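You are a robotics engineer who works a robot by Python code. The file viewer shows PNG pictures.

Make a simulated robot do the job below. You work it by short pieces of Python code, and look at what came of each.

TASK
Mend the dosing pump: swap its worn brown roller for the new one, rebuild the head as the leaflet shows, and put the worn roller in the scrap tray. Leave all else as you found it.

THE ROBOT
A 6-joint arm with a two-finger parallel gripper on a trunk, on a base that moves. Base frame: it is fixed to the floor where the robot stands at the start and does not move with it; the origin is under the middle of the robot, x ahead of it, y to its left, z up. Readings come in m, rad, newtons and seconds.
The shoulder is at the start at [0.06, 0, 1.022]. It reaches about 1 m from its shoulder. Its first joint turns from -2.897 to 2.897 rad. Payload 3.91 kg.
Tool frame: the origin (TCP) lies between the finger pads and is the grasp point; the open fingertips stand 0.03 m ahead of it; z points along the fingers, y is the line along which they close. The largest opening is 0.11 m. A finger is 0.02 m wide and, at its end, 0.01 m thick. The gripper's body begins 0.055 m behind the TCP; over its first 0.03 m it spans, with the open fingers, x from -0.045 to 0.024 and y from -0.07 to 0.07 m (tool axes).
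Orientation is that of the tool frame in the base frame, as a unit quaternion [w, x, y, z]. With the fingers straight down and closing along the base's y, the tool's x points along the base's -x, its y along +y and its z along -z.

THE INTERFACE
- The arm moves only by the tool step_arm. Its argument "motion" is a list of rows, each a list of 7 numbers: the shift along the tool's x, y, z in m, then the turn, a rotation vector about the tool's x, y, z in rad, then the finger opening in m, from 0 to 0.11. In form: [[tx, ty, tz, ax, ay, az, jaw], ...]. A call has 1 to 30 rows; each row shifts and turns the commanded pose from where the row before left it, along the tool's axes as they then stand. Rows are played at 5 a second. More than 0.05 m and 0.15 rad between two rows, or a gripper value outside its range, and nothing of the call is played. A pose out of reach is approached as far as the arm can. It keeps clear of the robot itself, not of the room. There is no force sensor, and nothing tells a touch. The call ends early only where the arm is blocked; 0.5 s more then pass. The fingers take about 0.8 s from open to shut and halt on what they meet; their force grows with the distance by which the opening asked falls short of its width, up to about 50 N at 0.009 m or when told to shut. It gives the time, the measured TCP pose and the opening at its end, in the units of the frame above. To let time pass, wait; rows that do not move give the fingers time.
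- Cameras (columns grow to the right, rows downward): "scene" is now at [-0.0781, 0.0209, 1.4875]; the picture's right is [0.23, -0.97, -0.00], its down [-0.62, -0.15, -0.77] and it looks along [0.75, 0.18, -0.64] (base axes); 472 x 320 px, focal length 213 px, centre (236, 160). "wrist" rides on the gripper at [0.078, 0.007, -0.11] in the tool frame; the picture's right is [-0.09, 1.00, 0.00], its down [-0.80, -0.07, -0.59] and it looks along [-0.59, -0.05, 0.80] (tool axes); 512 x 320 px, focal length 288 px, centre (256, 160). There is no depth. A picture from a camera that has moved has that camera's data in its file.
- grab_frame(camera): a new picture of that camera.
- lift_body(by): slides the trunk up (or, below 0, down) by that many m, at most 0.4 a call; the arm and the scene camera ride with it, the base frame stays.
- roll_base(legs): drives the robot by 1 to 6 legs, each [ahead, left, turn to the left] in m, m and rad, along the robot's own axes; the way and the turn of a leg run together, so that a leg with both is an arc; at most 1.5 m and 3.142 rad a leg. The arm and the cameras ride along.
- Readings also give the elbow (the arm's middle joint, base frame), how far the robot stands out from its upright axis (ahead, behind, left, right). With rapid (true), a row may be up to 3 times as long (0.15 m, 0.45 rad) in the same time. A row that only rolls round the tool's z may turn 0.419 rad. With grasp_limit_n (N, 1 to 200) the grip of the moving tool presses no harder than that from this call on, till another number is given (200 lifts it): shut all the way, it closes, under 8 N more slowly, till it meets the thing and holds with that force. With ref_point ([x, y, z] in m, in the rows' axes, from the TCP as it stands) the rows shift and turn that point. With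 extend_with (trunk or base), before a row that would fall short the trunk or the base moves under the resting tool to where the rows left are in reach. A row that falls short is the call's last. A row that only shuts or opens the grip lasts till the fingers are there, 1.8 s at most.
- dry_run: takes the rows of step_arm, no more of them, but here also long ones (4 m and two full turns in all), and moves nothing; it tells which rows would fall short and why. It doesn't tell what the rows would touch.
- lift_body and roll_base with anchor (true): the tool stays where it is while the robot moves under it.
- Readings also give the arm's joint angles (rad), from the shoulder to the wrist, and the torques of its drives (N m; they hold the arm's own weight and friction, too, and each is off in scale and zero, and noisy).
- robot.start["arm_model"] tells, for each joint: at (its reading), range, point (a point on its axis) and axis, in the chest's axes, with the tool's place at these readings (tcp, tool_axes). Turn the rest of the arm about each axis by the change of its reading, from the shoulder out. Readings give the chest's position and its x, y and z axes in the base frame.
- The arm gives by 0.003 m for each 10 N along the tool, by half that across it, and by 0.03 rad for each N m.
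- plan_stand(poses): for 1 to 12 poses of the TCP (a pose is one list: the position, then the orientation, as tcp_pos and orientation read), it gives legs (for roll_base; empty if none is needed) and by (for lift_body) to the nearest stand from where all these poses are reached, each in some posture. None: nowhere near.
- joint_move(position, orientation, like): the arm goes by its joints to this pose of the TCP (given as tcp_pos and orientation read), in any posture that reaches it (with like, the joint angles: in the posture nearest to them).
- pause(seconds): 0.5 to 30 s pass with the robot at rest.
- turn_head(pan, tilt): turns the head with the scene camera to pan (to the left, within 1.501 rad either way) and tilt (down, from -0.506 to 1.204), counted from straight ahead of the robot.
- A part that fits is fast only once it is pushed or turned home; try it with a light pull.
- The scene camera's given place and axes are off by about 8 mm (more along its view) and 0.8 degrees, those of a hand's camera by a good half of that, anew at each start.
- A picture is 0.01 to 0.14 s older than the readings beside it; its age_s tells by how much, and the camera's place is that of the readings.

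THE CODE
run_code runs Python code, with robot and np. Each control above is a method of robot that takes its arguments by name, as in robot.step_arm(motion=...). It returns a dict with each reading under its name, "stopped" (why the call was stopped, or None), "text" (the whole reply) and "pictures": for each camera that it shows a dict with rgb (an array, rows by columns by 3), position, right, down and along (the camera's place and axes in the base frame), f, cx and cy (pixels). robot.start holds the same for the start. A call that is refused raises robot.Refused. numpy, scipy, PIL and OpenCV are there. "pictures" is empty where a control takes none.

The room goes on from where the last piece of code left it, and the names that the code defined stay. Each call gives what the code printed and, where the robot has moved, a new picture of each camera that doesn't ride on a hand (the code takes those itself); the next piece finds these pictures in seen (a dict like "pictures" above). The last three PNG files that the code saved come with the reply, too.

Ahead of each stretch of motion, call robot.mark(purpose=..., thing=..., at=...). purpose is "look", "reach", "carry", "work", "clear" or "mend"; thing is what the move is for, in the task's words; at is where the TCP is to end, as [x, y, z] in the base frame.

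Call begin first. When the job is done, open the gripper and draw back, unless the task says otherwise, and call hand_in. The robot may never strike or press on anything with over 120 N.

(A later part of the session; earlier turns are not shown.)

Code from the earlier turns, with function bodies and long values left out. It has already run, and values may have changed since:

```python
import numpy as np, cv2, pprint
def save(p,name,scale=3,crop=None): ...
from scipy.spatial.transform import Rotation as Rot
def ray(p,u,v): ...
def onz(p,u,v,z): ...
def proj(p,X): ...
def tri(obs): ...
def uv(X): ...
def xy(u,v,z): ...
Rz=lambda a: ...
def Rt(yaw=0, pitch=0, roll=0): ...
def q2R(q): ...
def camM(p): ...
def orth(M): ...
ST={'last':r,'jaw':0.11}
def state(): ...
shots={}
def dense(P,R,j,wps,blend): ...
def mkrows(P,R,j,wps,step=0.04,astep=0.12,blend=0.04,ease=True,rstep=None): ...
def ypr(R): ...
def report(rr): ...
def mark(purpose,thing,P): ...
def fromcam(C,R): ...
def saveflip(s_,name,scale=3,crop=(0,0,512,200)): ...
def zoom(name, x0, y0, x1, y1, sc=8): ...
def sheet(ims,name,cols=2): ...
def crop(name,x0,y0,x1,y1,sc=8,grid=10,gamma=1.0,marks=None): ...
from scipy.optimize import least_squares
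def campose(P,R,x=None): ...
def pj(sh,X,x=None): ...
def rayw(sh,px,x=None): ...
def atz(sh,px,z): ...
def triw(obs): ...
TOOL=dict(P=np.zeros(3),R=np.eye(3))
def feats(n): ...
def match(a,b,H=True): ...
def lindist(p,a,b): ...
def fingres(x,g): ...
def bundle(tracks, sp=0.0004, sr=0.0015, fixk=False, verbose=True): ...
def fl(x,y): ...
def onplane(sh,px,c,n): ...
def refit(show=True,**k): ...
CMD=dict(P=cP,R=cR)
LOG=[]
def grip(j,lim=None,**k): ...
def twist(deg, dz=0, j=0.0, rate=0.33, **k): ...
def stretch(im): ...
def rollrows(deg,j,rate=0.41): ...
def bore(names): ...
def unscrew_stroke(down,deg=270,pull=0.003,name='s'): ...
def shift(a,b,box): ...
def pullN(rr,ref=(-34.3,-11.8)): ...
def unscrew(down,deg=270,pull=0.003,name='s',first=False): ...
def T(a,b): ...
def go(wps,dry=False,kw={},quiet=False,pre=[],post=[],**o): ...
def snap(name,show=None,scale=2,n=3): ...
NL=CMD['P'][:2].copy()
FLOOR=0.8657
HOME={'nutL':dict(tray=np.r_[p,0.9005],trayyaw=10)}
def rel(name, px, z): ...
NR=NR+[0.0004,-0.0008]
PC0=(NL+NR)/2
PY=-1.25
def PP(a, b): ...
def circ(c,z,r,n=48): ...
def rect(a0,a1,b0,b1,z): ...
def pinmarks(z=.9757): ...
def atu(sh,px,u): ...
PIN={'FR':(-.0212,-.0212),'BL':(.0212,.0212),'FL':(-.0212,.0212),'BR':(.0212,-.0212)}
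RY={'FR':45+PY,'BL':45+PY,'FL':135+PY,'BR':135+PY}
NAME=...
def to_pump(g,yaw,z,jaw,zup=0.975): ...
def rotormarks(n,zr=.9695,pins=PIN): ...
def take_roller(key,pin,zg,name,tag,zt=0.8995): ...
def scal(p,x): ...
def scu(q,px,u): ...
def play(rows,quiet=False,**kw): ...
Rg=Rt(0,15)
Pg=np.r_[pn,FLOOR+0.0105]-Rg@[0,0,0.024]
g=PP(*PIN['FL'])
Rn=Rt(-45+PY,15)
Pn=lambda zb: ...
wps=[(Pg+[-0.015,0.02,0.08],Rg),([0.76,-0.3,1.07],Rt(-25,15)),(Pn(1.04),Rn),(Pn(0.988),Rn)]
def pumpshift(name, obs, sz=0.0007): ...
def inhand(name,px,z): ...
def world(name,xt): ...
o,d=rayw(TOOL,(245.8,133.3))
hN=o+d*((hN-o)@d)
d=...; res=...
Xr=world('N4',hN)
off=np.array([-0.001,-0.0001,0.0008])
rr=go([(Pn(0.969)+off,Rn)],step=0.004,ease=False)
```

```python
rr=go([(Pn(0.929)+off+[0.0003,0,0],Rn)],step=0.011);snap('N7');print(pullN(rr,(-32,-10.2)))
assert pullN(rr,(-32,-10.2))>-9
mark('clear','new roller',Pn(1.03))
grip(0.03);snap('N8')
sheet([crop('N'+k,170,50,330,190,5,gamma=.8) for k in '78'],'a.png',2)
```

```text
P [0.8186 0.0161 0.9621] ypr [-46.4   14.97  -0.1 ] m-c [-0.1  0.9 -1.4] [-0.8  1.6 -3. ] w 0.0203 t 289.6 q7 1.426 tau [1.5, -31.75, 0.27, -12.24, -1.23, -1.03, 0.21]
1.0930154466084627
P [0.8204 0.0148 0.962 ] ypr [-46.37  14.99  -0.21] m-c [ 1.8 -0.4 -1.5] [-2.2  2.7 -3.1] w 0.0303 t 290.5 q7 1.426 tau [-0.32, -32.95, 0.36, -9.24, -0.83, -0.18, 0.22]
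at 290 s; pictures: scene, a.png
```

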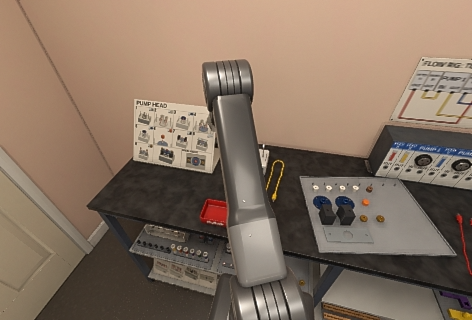

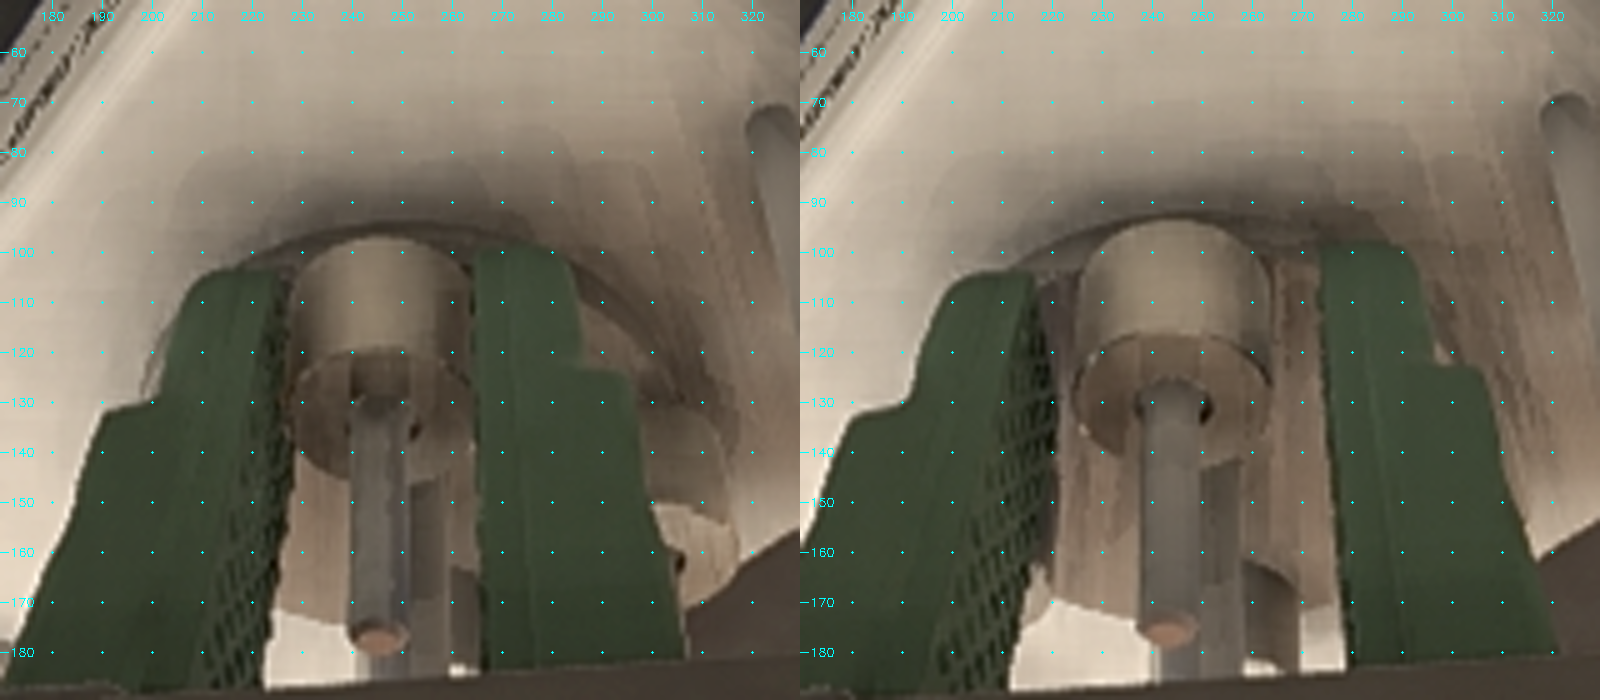

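```python
CMD['P']=CMD['P']+np.array([0.0005,0.0011,-0.0016]);CMD['R']=Rot.from_rotvec([-0.001,0,-0.0035]).as_matrix()@CMD['R']
def to_tray(key,jaw,dz=0.0,dxy=(0,0),first=[],yaw=None,zover=0.985,name=None):
    h=HOME[key];p=h['tray']+[*dxy,dz];yaw=h['trayyaw'] if yaw is None else yaw
    y0=ypr(CMD['R'])[0];P0=CMD['P'].copy()
    mark('reach',name,p)
    wps=first+[([*P0[:2],1.075],None),([0.77,-0.2,1.065],Rt(y0+(yaw-y0)*.55),jaw),([*p[:2],zover],Rt(yaw)),([*p[:2],p[2]+.022],None)]
    go(wps,blend=[0]*len(first)+[0.022,0.08,0.035],astep=0.14,quiet=True)
    return p
def close_at(p,lim,step=0.011):
    go([(p,None)],step=step,quiet=True)
    return p
p=to_tray('disc2',0.034,dz=-0.0006,dxy=(0.0,-0.0007),name='middle blue disc');snap('k5')
sheet([crop('k5',170,20,330,185,6,gamma=.7,marks=[pj('k5',circ(p,FLOOR+.004,.036)),pj('k5',circ(p,FLOOR+.0185,.0055))])],'a.png',1)
print(LOG[-1][0]-CMD['P'],ypr(LOG[-1][1]))
```

```text
[ 0.0001 -0.002   0.0004] [88.6157  0.1807  0.1574]
at 296 s; pictures: scene, a.png
```

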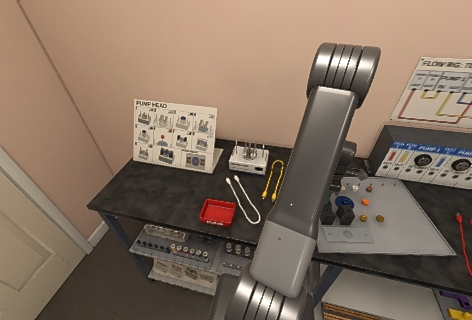

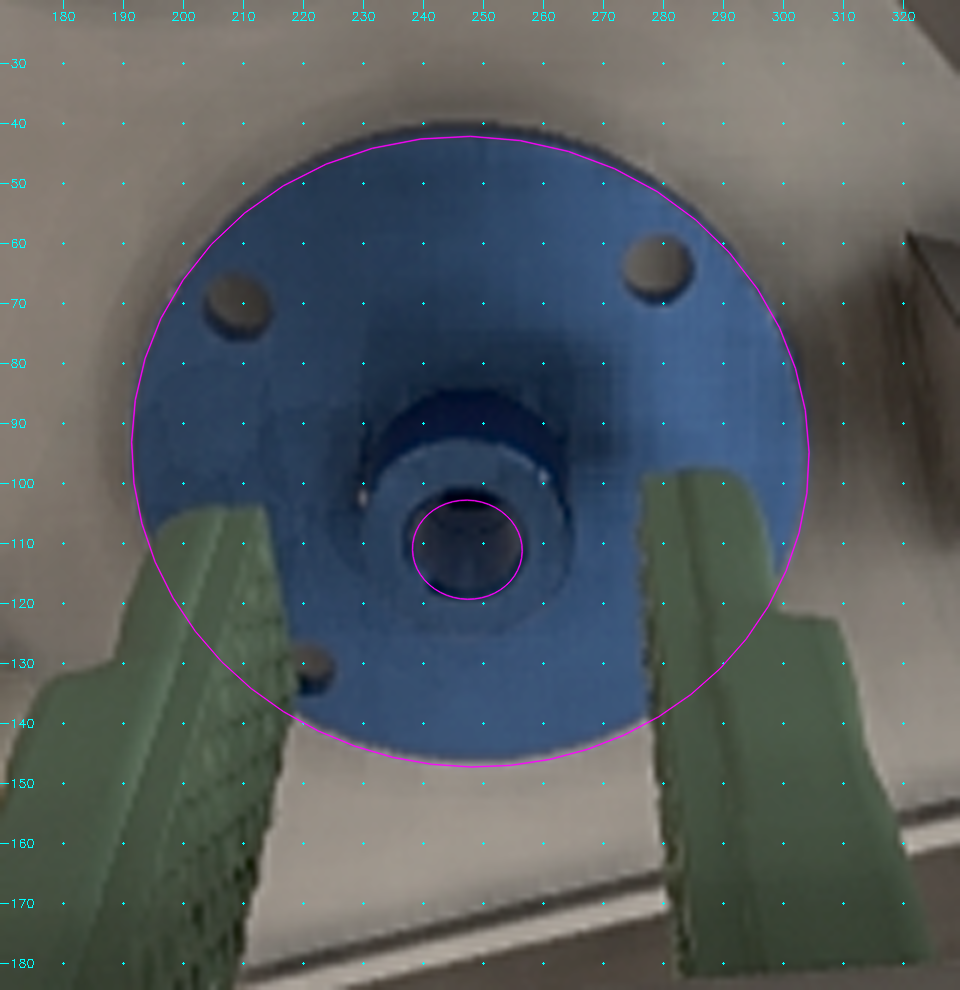

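```python
def pick(p,jaw,lim,tag):
    rr=go([(p,None,jaw)],step=0.011,post=[[0,0,0,0,0,0,0]],kw=dict(grasp_limit_n=lim));snap(tag);return rr
def carry_pump(g,yaw,z,name,zend,zup=0.99,zc=1.075):
    y0=ypr(CMD['R'])[0];mark('carry',name,[*g,zend])
    return go([([*CMD['P'][:2],zup],None),([0.77,-0.2,zc],Rt(y0+(yaw-y0)*.65)),([*g,zc+.005],Rt(yaw)),([*g,z],None)],blend=[0.035,0.08,0.022],astep=0.14)
rr=pick(p,0.032,30,'k6');assert 0.017<rr['width']<0.023
g=PC0.copy();carry_pump(g,90+PY,1.043,'middle blue disc',0.984);snap('k7')
sheet([crop(k,170,10,330,185,5,gamma=.7) for k in ('k2','k7')],'a.png',2)
```

```text
P [ 0.6704 -0.3389  0.9023] ypr [88.67  0.07  0.01] m-c [ 0.3 -0.6  0.1] [ 1.2  0.1 -1.4] w 0.0196 t 297.9 q7 -1.801 tau [-0.17, -27.67, 0.76, -6.86, -0.44, -0.11, 0.15]
P [ 0.845  -0.0129  1.0423] ypr [88.71  0.08  0.03] m-c [ 0.6 -2.1 -0.7] [ 1.4  0.5 -0.8] w 0.0196 t 301.7 q7 -1.241 tau [-0.31, -34.44, 0.54, -11.85, -0.74, 0.07, 0.14]
at 302 s; pictures: scene, a.png
```

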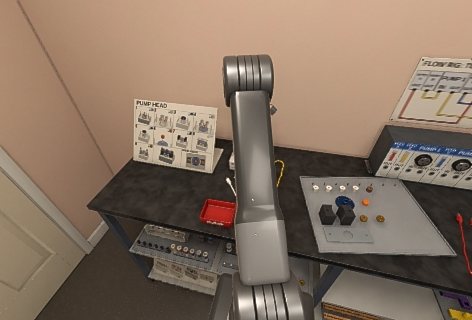

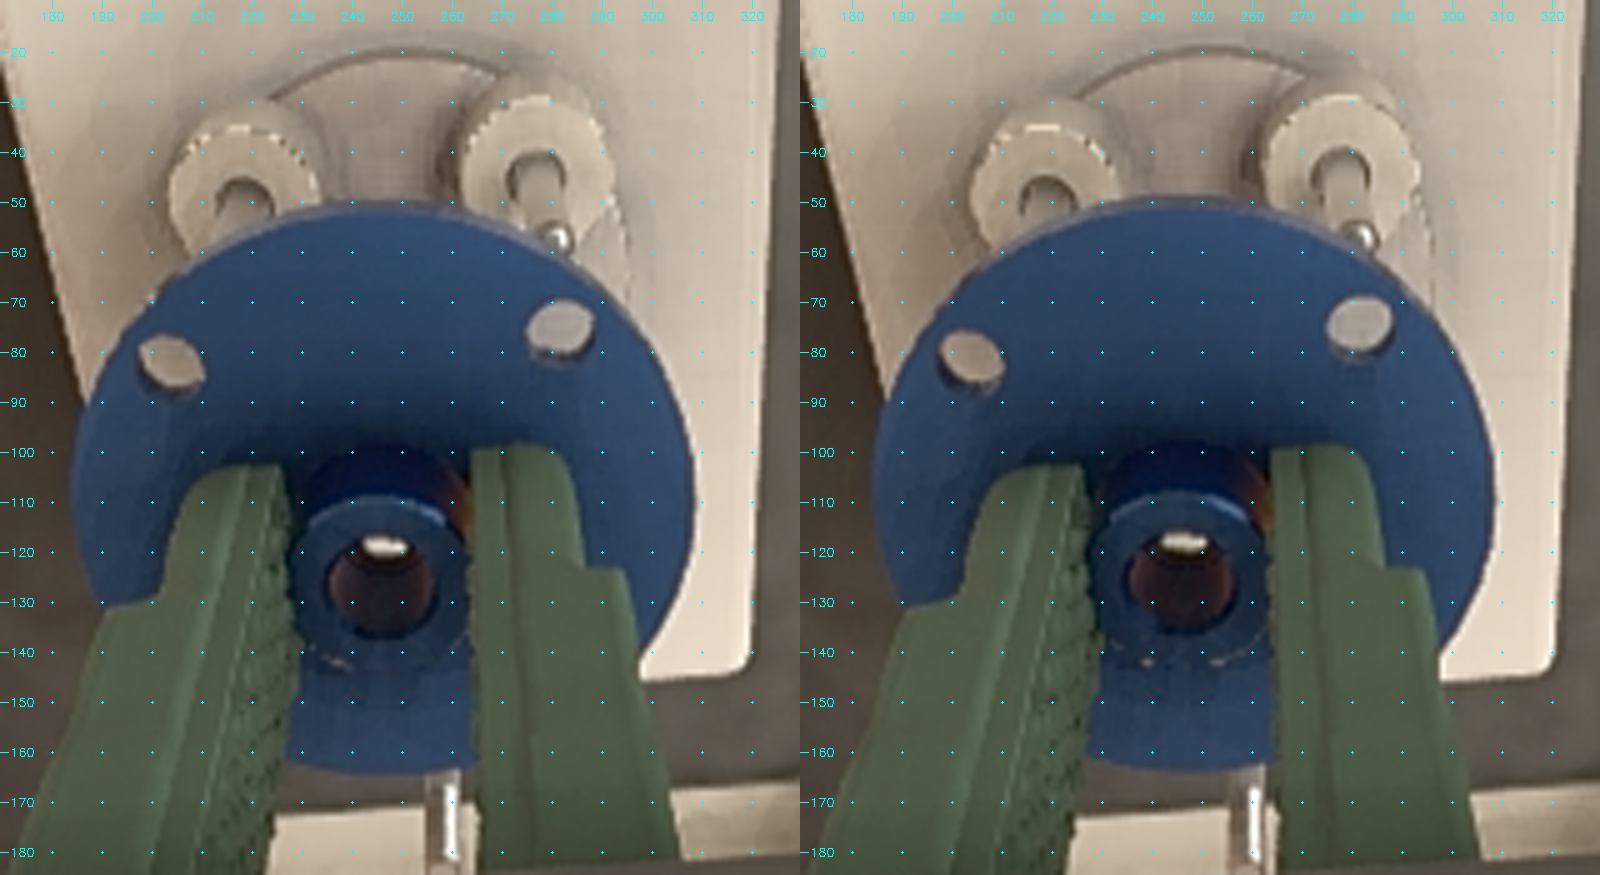

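```python
def held(name_grasp,px,z): return inhand(name_grasp,px,z)
hs=[held('k6',px,FLOOR+.004) for px in [(204.1,82.3),(281.8,75.2)]];hc=held('k6',(246,125.9),FLOOR+.0185);print(hs,hc)
d,res=pumpshift('k7',[([*PP(*PIN['BR']),.947],(218.9,50.6)),([*PP(*PIN['FR']),.947],(277.7,44.8)),([*PP(*PIN['FR']),.9755],(281.3,57.8))]);print(d*1e3,res)
for nm,h,t in [('BR',hs[0],PP(*PIN['BR'])),('FR',hs[1],PP(*PIN['FR'])),('shaft',hc,PC0)]:
    print(nm,'target-hole',(t+d[:2]-world('k7',h)[:2])*1e3,' cmd-based',(t-(CMD['P']+CMD['R']@h)[:2])*1e3)
sheet([crop('k7',190,15,310,100,10,gamma=.8,marks=rotormarks('k7',zr=.947,pins=['FR','BR']))],'a.png',1)
```

```text
[array([ 0.0211, -0.0206,  0.0326]), array([0.0213, 0.0211, 0.0326])] [0.0007 0.0002 0.0181]
[-0.9546 -0.6494 -0.0004] [-0.1  0.1  0.5  0.2 -0.4 -0.3]
BR target-hole [-0.9366  1.3159]  cmd-based [ 0.6168 -0.0678]
FR target-hole [-1.6678  1.4441]  cmd-based [-0.1138  0.0923]
shaft target-hole [-1.3332  2.0959]  cmd-based [0.2433 0.7075]
at 302 s; pictures: a.png
```

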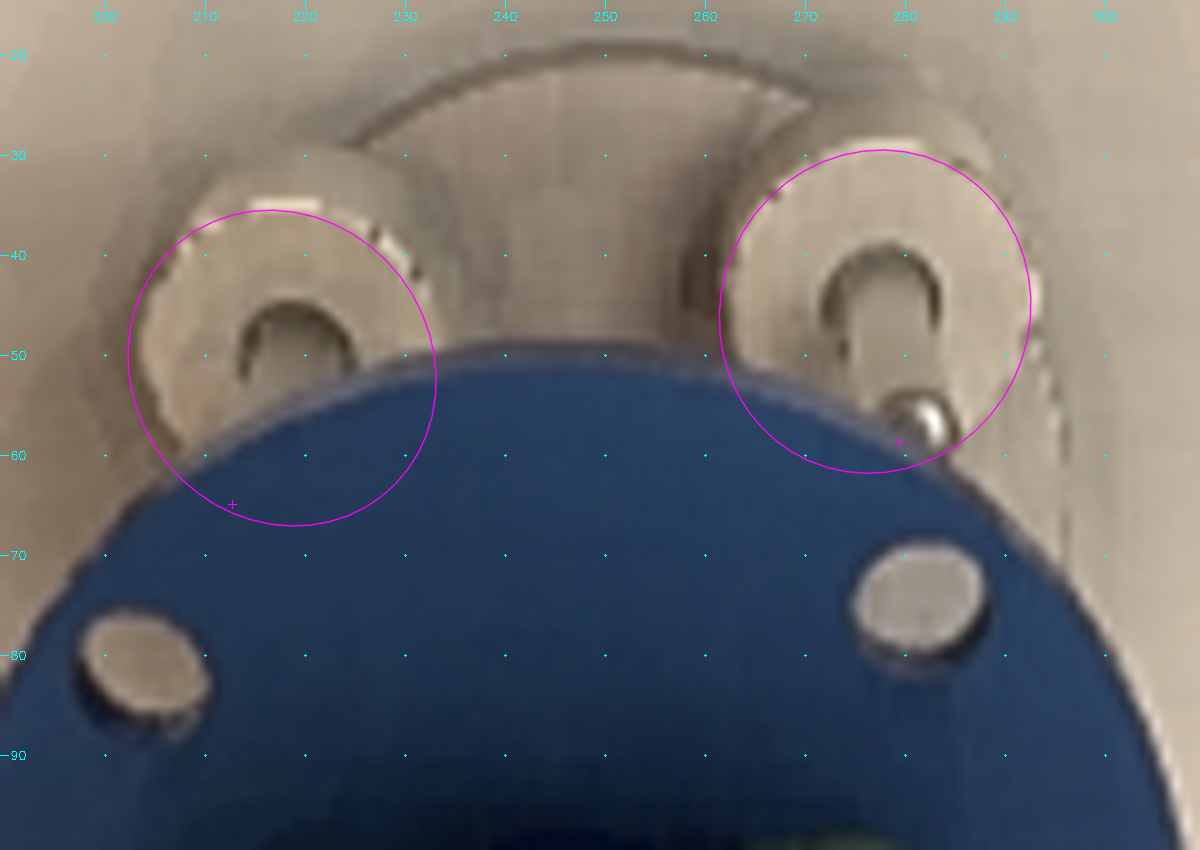

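```python
gi=g+[-0.0008,0.0011];ref=(-33.7,-11.5)
rr=go([([*gi,1.038],None),([*gi,1.029],None)],step=0.004,ease=False,blend=0);print(pullN(rr,ref))
assert pullN(rr,ref)>-6
rr=go([([*gi,1.0145],None)],step=0.008,ease=False);snap('k8');print(pullN(rr,ref))
sheet([crop('k8',170,20,330,185,7,gamma=.7,marks=[pj('k8',m) for m in pinmarks(.9755)])],'a.png',1)
```

```text
P [ 0.8437 -0.0108  1.0282] ypr [88.76  0.11  0.01] m-c [ 0.1 -1.1 -0.8] [1.9 0.1 0.1] w 0.0196 t 302.8 q7 -1.239 tau [-0.01, -33.87, 0.66, -11.29, -0.81, -0.07, 0.23]
0.04734721289455355
P [ 0.8441 -0.012   1.0142] ypr [88.77  0.07  0.08] m-c [ 0.5 -2.3 -0.3] [1.2 1.3 0.3] w 0.0196 t 303.5 q7 -1.241 tau [0.83, -33.53, 0.59, -11.23, -0.99, -0.14, 0.1]
-0.36971121558092845
at 303 s; pictures: scene, a.png
```

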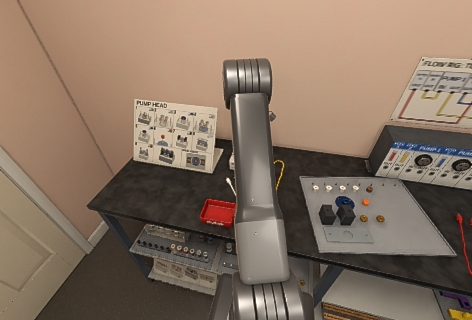

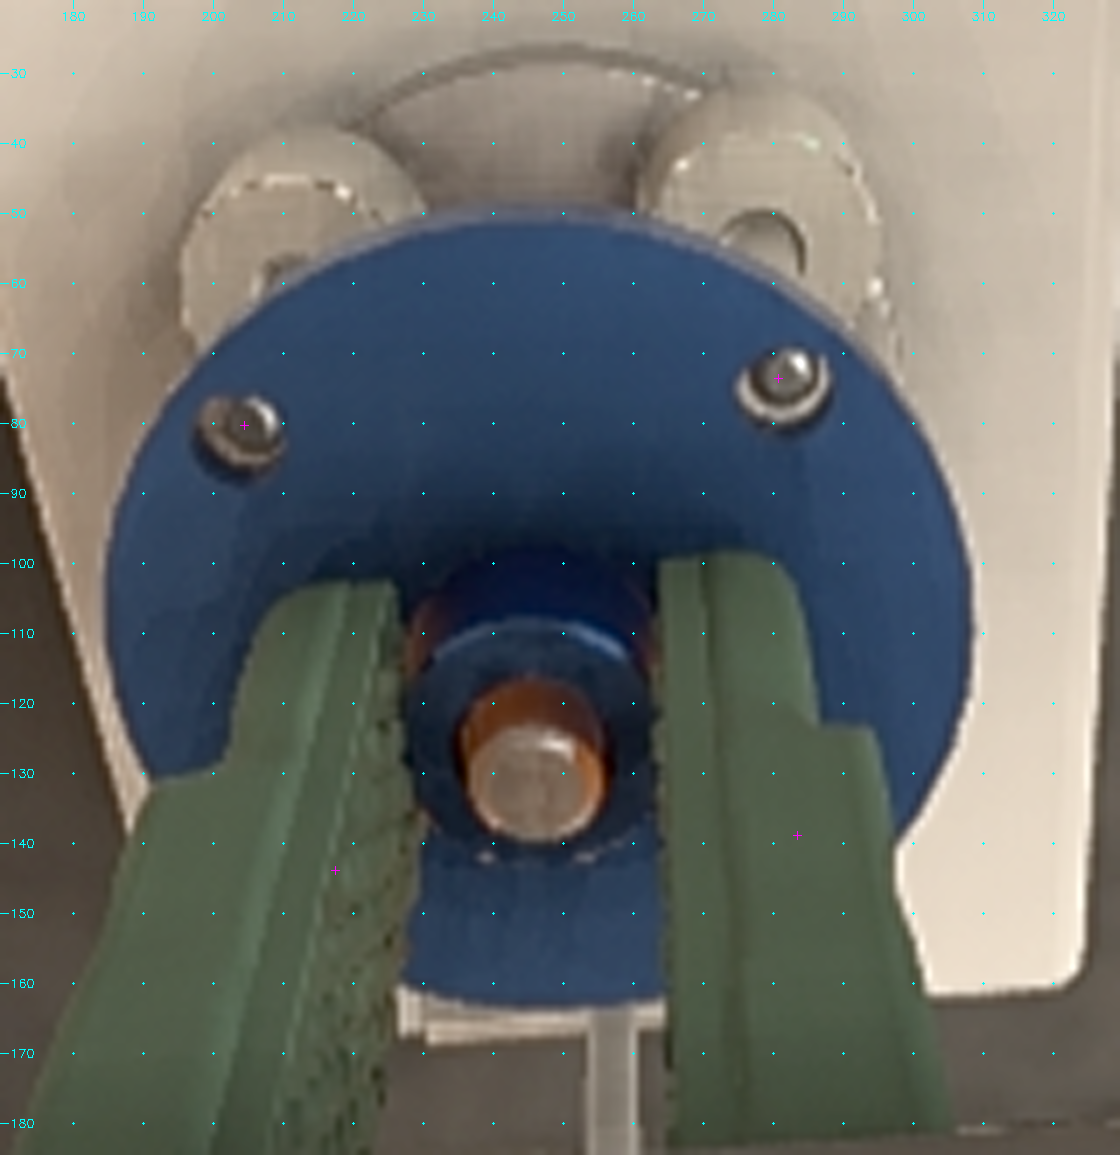

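```python
gi=g+[-0.0008,0.0006]
rr=go([([*gi,1.005],None)],step=0.005,ease=False);print(pullN(rr,ref));assert pullN(rr,ref)>-6
rr=go([([*gi,0.9828],None)],step=0.009);snap('k9');print(pullN(rr,ref));assert pullN(rr,ref)>-12
mark('clear','middle blue disc',[*g,1.05])
grip(0.033);snap('k10')
sheet([crop(k,170,20,330,185,3,gamma=.7) for k in ('k1','k9','k10')],'a.png',3)
for a,b in [('k1','k9'),('k1','k10')]: print([shift(a,b,bx) for bx in [(225,44,265,58),(275,85,297,102),(190,45,225,65),(228,104,262,118)]])
```

```text
P [ 0.8438 -0.0109  1.0045] ypr [88.77  0.05  0.14] m-c [ 0.2 -0.7 -0.5] [0.9 2.5 0.3] w 0.0196 t 304.1 q7 -1.241 tau [1.09, -33.88, 0.5, -10.86, -1.27, -0.12, 0.2]
-0.23035594358630024
P [ 0.8443 -0.0113  0.9851] ypr [88.65  0.18  0.05] m-c [ 0.8 -1.1  2.3] [ 3.2  0.8 -1.7] w 0.0196 t 305.2 q7 -1.241 tau [1.34, -31.55, 0.66, -9.88, -1.16, -0.35, 0.24]
-3.4704499664204183
P [ 0.8448 -0.0128  0.9832] ypr [88.64  0.06  0.16] m-c [ 1.2 -2.6  0.4] [ 1.1  2.7 -1.9] w 0.0336 t 306.1 q7 -1.241 tau [-0.04, -34.65, 0.9, -10.09, -0.75, -0.13, 0.22]
[(array([ 0.1 , -0.95]), 0.989), (array([-0.88,  0.02]), 0.982), (array([-0.27,  0.02]), 0.984), (array([ 0.24, -0.8 ]), 0.94)]
[(array([1.66, 1.67]), 0.968), (array([0.54, 2.69]), 0.967), (array([0.59, 2.47]), 0.98), (array([1.61, 1.99]), 0.829)]
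at 306 s; pictures: scene, a.png
```

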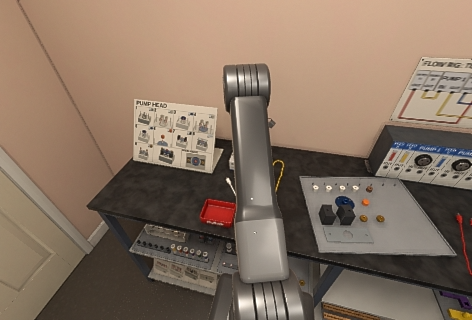

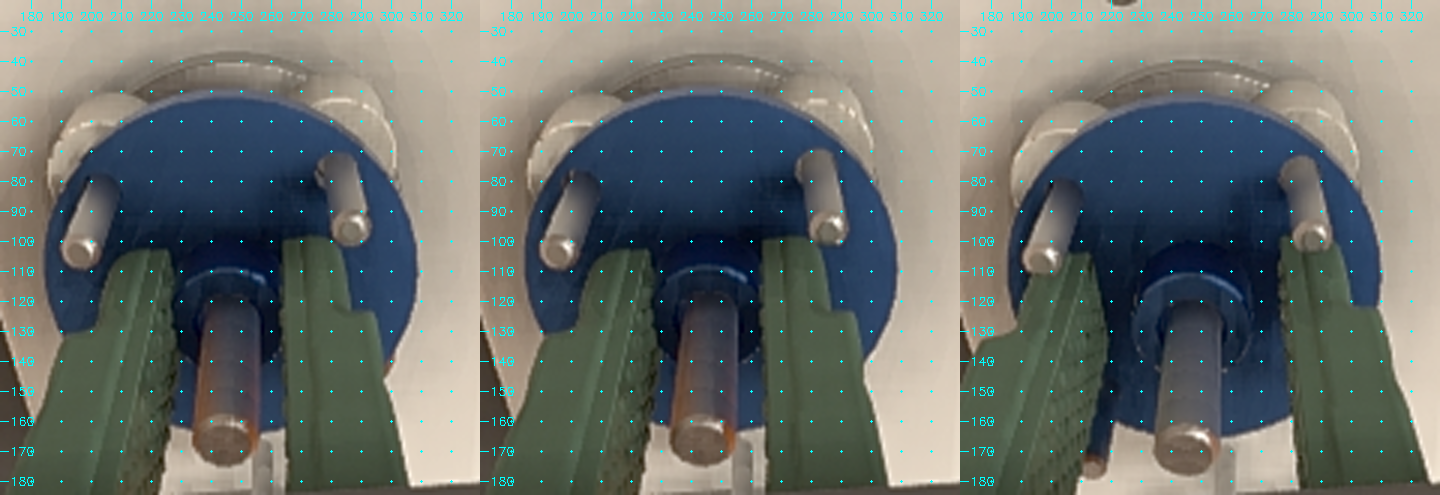

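```python
BIAS=np.array([0.0005,-0.0010])
def fetch_roller(key,pin=None):
    pin=pin or key
    p=to_tray(key,0.034,dz=-0.0008,name=NAME[key])
    rr=pick(p,0.032,25,key+'5');assert 0.017<rr['width']<0.024
    g=PP(*PIN[pin])-BIAS
    carry_pump(g,RY[pin],1.016,NAME[key],0.9845);snap(key+'6')
    n=key+'6'
    sheet([crop(key+'5',200,80,290,165,7,gamma=.8,marks=[pj(TOOL,circ([0,0],.0153,.011)),pj(TOOL,[0,0,.0153])]),crop(n,170,10,330,185,5,gamma=.8,marks=[pj(n,m) for m in [circ(PC0,.999,.005),circ(PC0,.9515,.036),circ(NL,.9985,.003),circ(NR,.9985,.003)]+[circ(PP(*v),.9515,.00275) for v in PIN.values()]+pinmarks(.9755)])],'a.png',2)
    return g
g=fetch_roller('BR')
```

```text
P [ 0.7374 -0.3149  0.8988] ypr [133.89  -0.02   0.09] m-c [ 0.4 -0.1  0.1] [-1.2  0.9  2.5] w 0.0193 t 312.3 q7 -2.519 tau [0.47, -30.78, 0.65, -7.53, -0.48, 0.02, 0.18]
P [ 0.8652 -0.033   1.0169] ypr [133.85   0.04   0.04] m-c [ 0.6 -1.6  0.9] [0.1 1.  1.7] w 0.0193 t 316.1 q7 -2.068 tau [-0.23, -35.0, 0.76, -11.54, -0.73, -0.13, 0.16]
at 316 s; pictures: scene, a.png
```

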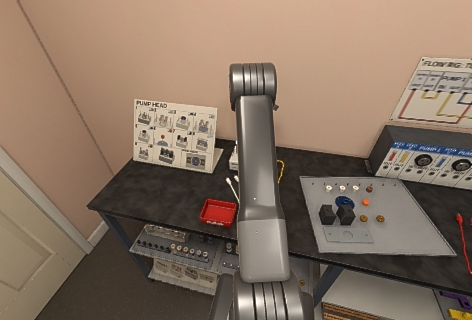

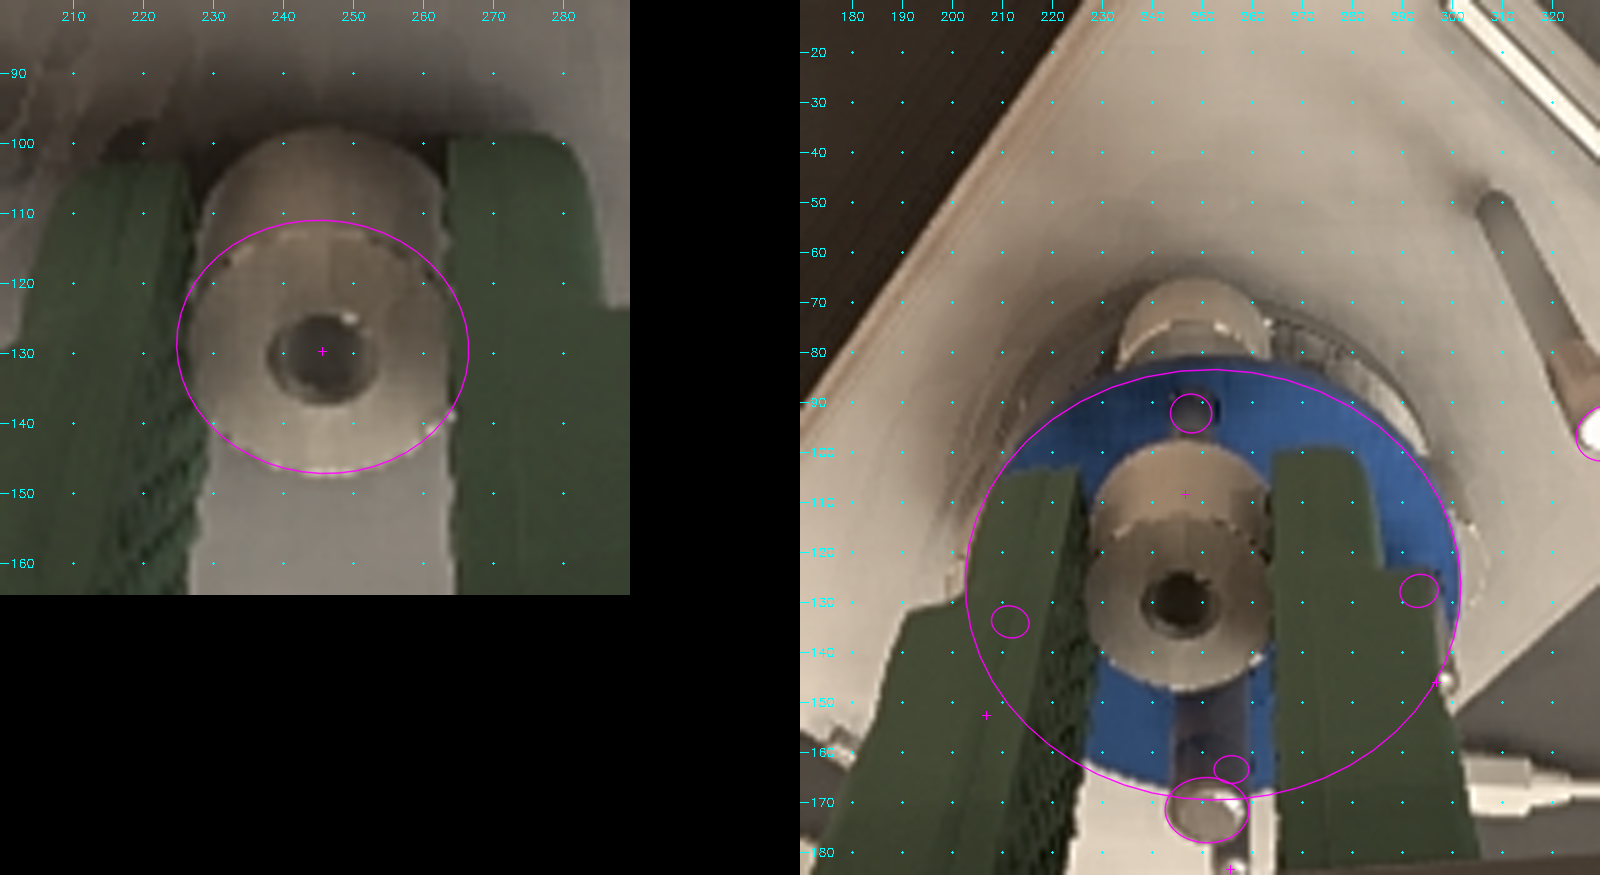

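```python
def correction(n,hand,target,dpx,zref,w=0.6):
    # dpx: seen minus predicted pixel of the target's features; hand: the held part's axis point in the tool frame
    X=np.r_[target,zref];seen_=atz(n,pj(n,X)+dpx,zref)[:2]
    e_vis=seen_-world(n,hand)[:2]
    e_cmd=target-(CMD['P']+CMD['R']@hand)[:2]-BIAS
    e=w*e_vis+(1-w)*e_cmd;print('vis',e_vis*1e3,'cmd',e_cmd*1e3,'use',e*1e3);return e
def seat_roller(key,pxh,dpx,pin=None):
    pin=pin or key
    hand=inhand(key+'5',pxh,FLOOR+.018)
    e=correction(key+'6',hand,PP(*PIN[pin]),np.array(dpx),.96)
    gi=CMD['P'][:2]+e;t=ST['last']['joint torques'];ref=(t[1],t[3])
    rr=go([([*gi,1.011],None),([*gi,1.002],None)],step=0.0045,ease=False,blend=0);f=pullN(rr,ref);print(f)
    assert f>-6
    rr=go([([*gi,0.984],None)],step=0.009);snap(key+'7');f=pullN(rr,ref);print(f);assert f>-12
    mark('clear',NAME[key],[*gi,1.05]);grip(0.032,quiet=True);snap(key+'8')
    sheet([crop(key+k,190,60,310,175,4,gamma=.8) for k in '178'],'b.png',3)
seat_roller('BR',(245.5,130.7),(0.5,-0.1))
g=fetch_roller('FL')
```

```text
vis [-0.0518 -0.0758] cmd [ 0.261  -0.3751] use [ 0.0733 -0.1955]
P [ 0.8654 -0.0338  1.0027] ypr [133.83   0.06   0.14] m-c [ 0.7 -2.1  0.7] [-0.9  2.5  1.3] w 0.0193 t 317.2 q7 -2.068 tau [0.19, -34.76, 1.08, -12.19, -0.77, -0.15, 0.13]
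0.1705842847548671
P [ 0.8652 -0.0341  0.986 ] ypr [133.83   0.09   0.13] m-c [ 0.5 -2.5  2. ] [-0.4  2.6  1.3] w 0.0193 t 318.2 q7 -2.068 tau [0.72, -33.86, 1.21, -11.75, -0.74, -0.21, 0.16]
-1.1222296843519142
P [ 0.7481 -0.3693  0.8984] ypr [133.77   0.03  -0.02] m-c [ 0.9 -0.4 -0.3] [0.7 0.1 0.3] w 0.0196 t 325.5 q7 -2.608 tau [-0.55, -33.13, 1.06, -7.95, -0.63, -0.16, 0.26]
P [0.8256 0.009  1.0167] ypr [133.73  -0.07  -0.04] m-c [ 2.4 -2.9  0.7] [-0.4 -1.3 -0.3] w 0.0196 t 329.6 q7 -1.986 tau [0.43, -32.55, 1.07, -11.38, -0.68, 0.03, 0.19]
at 330 s; pictures: scene, b.png, a.png
```

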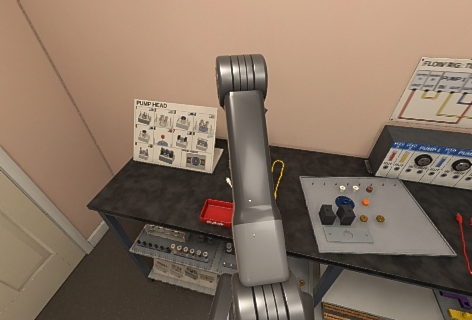

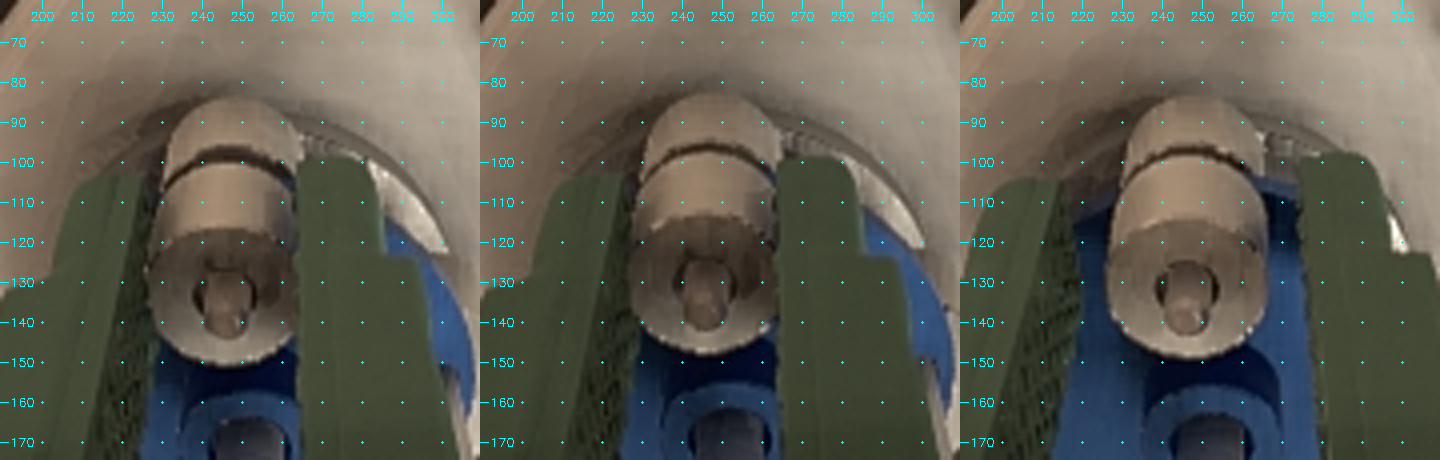

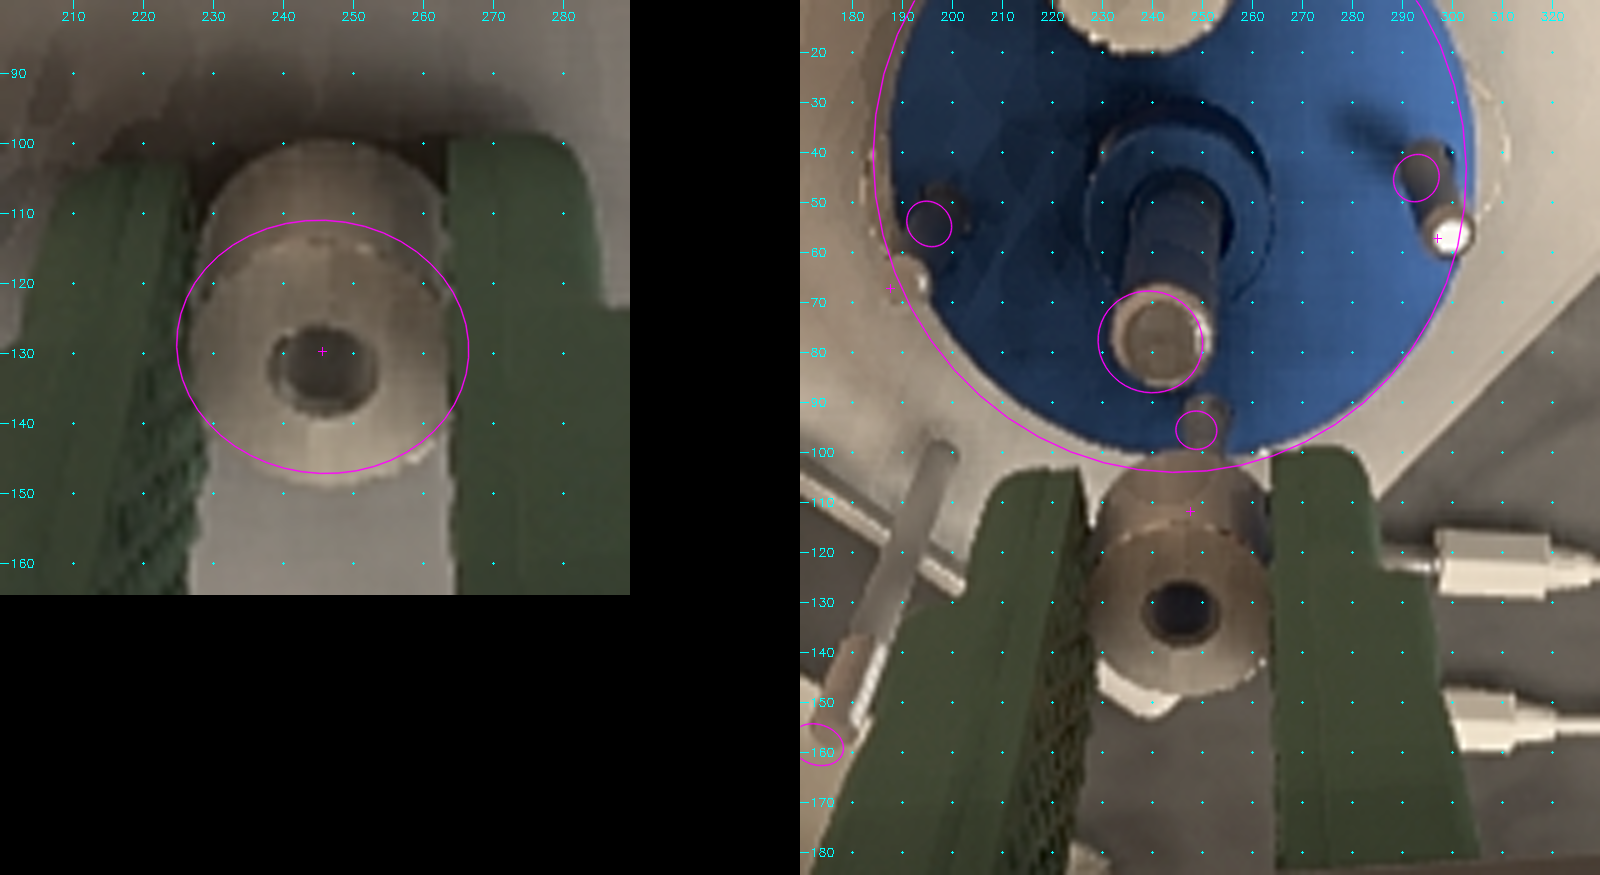

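```python
seat_roller('FL',(245.7,132.4),(2.5,-0.8))
g=fetch_roller('BL')
```

```text
vis [-2.0256 -0.4878] cmd [ 0.8405 -0.9395] use [-0.8791 -0.6685]
P [0.8237 0.0096 1.0023] ypr [133.82   0.06   0.04] m-c [ 1.4 -1.6  0.3] [0.2 1.2 1.2] w 0.0196 t 330.7 q7 -1.988 tau [0.38, -34.36, 0.56, -9.92, -0.78, -0.13, 0.28]
1.0251846877098745
P [0.8233 0.0089 0.9849] ypr [133.81  -0.13  -0.14] m-c [ 1.  -2.2  0.9] [ 0.  -3.3  1. ] w 0.0196 t 331.8 q7 -1.984 tau [-0.48, -30.29, 0.93, -8.22, -0.21, 0.57, 0.22]
-4.626595030221623
P [ 0.7574 -0.4234  0.8998] ypr [43.8   0.15 -0.17] m-c [ 0.1 -0.5  1.1] [-0.3 -4.   0.8] w 0.0199 t 339.6 q7 -1.114 tau [0.64, -34.11, 0.32, -8.64, -0.54, 0.03, 0.19]
P [0.8673 0.0114 1.0164] ypr [43.76 -0.02 -0.17] m-c [1.7 0.5 0.4] [-2.4 -1.9  0.2] w 0.0198 t 344.1 q7 -0.433 tau [-0.3, -35.54, 0.6, -11.05, -0.69, -0.1, 0.2]
at 344 s; pictures: scene, b.png, a.png
```

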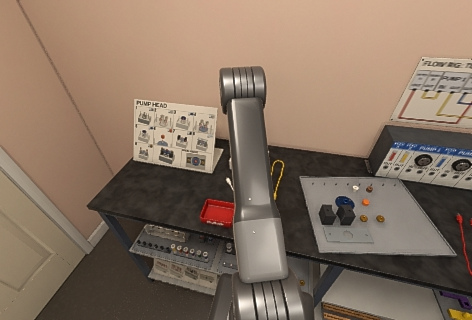

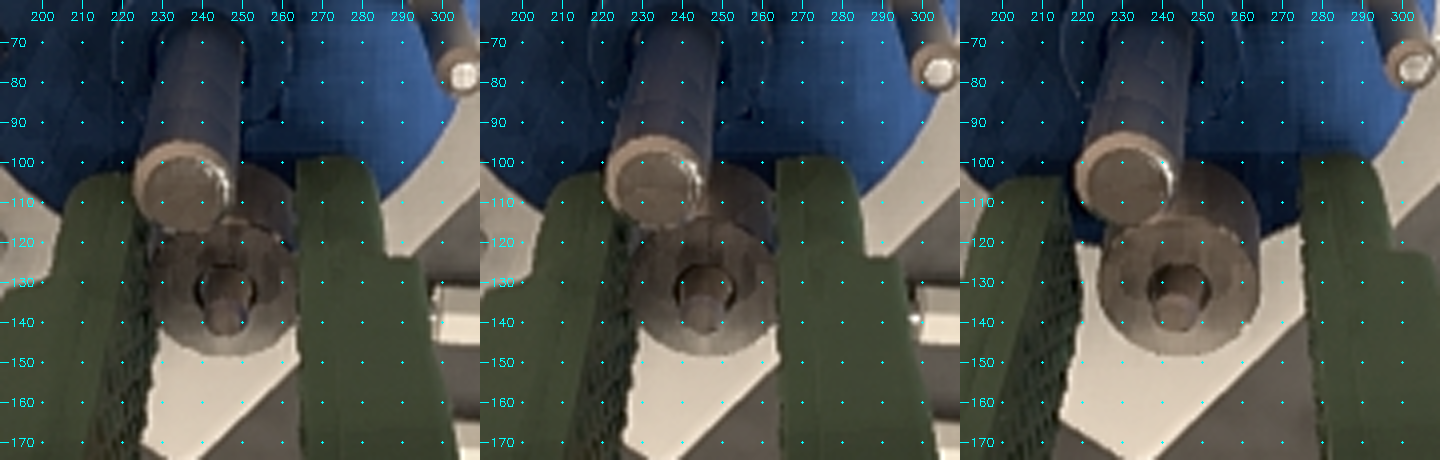

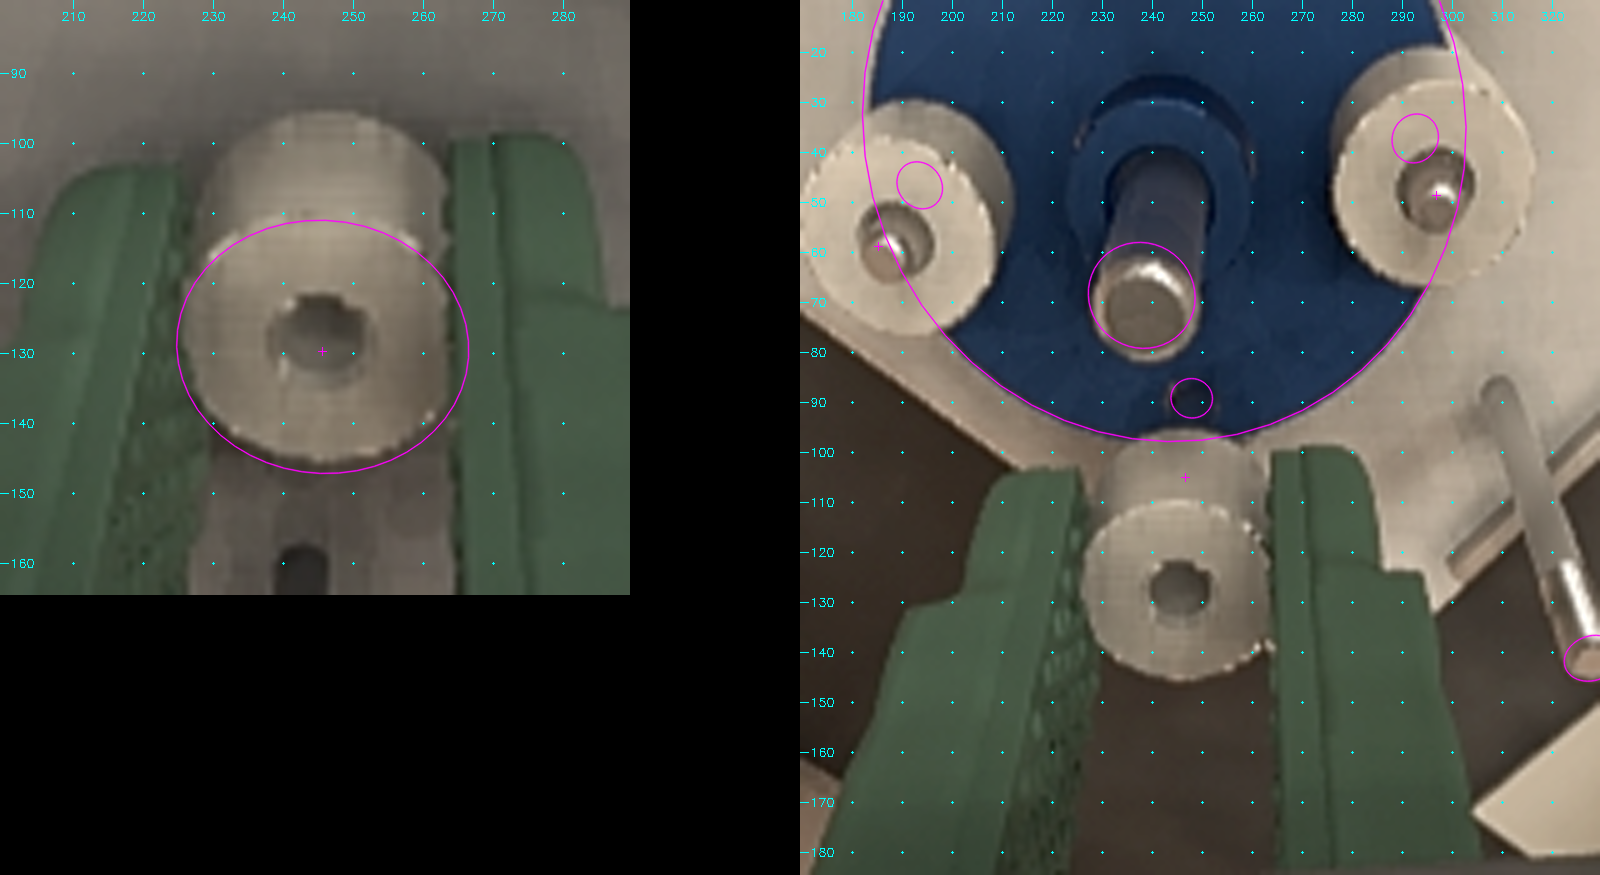

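```python
seat_roller('BL',(245.4,127.8),(0.3,1.9))
g=fetch_roller('FR')
```

```text
vis [0.1412 0.0391] cmd [0.5102 0.5219] use [0.2888 0.2322]
P [0.8657 0.0098 1.0018] ypr [43.68 -0.03 -0.24] m-c [-0.1 -1.4 -0.2] [-3.4 -2.5 -1.2] w 0.0198 t 345.2 q7 -0.435 tau [1.14, -35.4, 0.75, -11.43, -0.83, -0.06, 0.18]
0.10006715916722501
P [0.8661 0.0101 0.9862] ypr [43.74  0.03 -0.13] m-c [ 0.3 -1.   2.2] [-1.3 -2.  -0.2] w 0.0198 t 346.2 q7 -0.435 tau [0.84, -33.69, 0.5, -10.28, -0.96, -0.18, 0.17]
-2.567159167226329
P [ 0.7695 -0.4782  0.8993] ypr [43.91  0.03 -0.16] m-c [ 2.1 -1.2  1.3] [-1.6 -2.2  2.7] w 0.0196 t 353.6 q7 -1.189 tau [-0.14, -35.64, 1.12, -9.24, -0.71, -0.12, 0.26]
P [ 0.8237 -0.0302  1.0166] ypr [43.96 -0.14 -0.23] m-c [1.4 0.4 0.6] [-4.6 -1.   3.7] w 0.0196 t 358.0 q7 -0.473 tau [0.09, -31.69, 0.7, -11.61, -0.73, 0.0, 0.17]
at 358 s; pictures: scene, b.png, a.png
```

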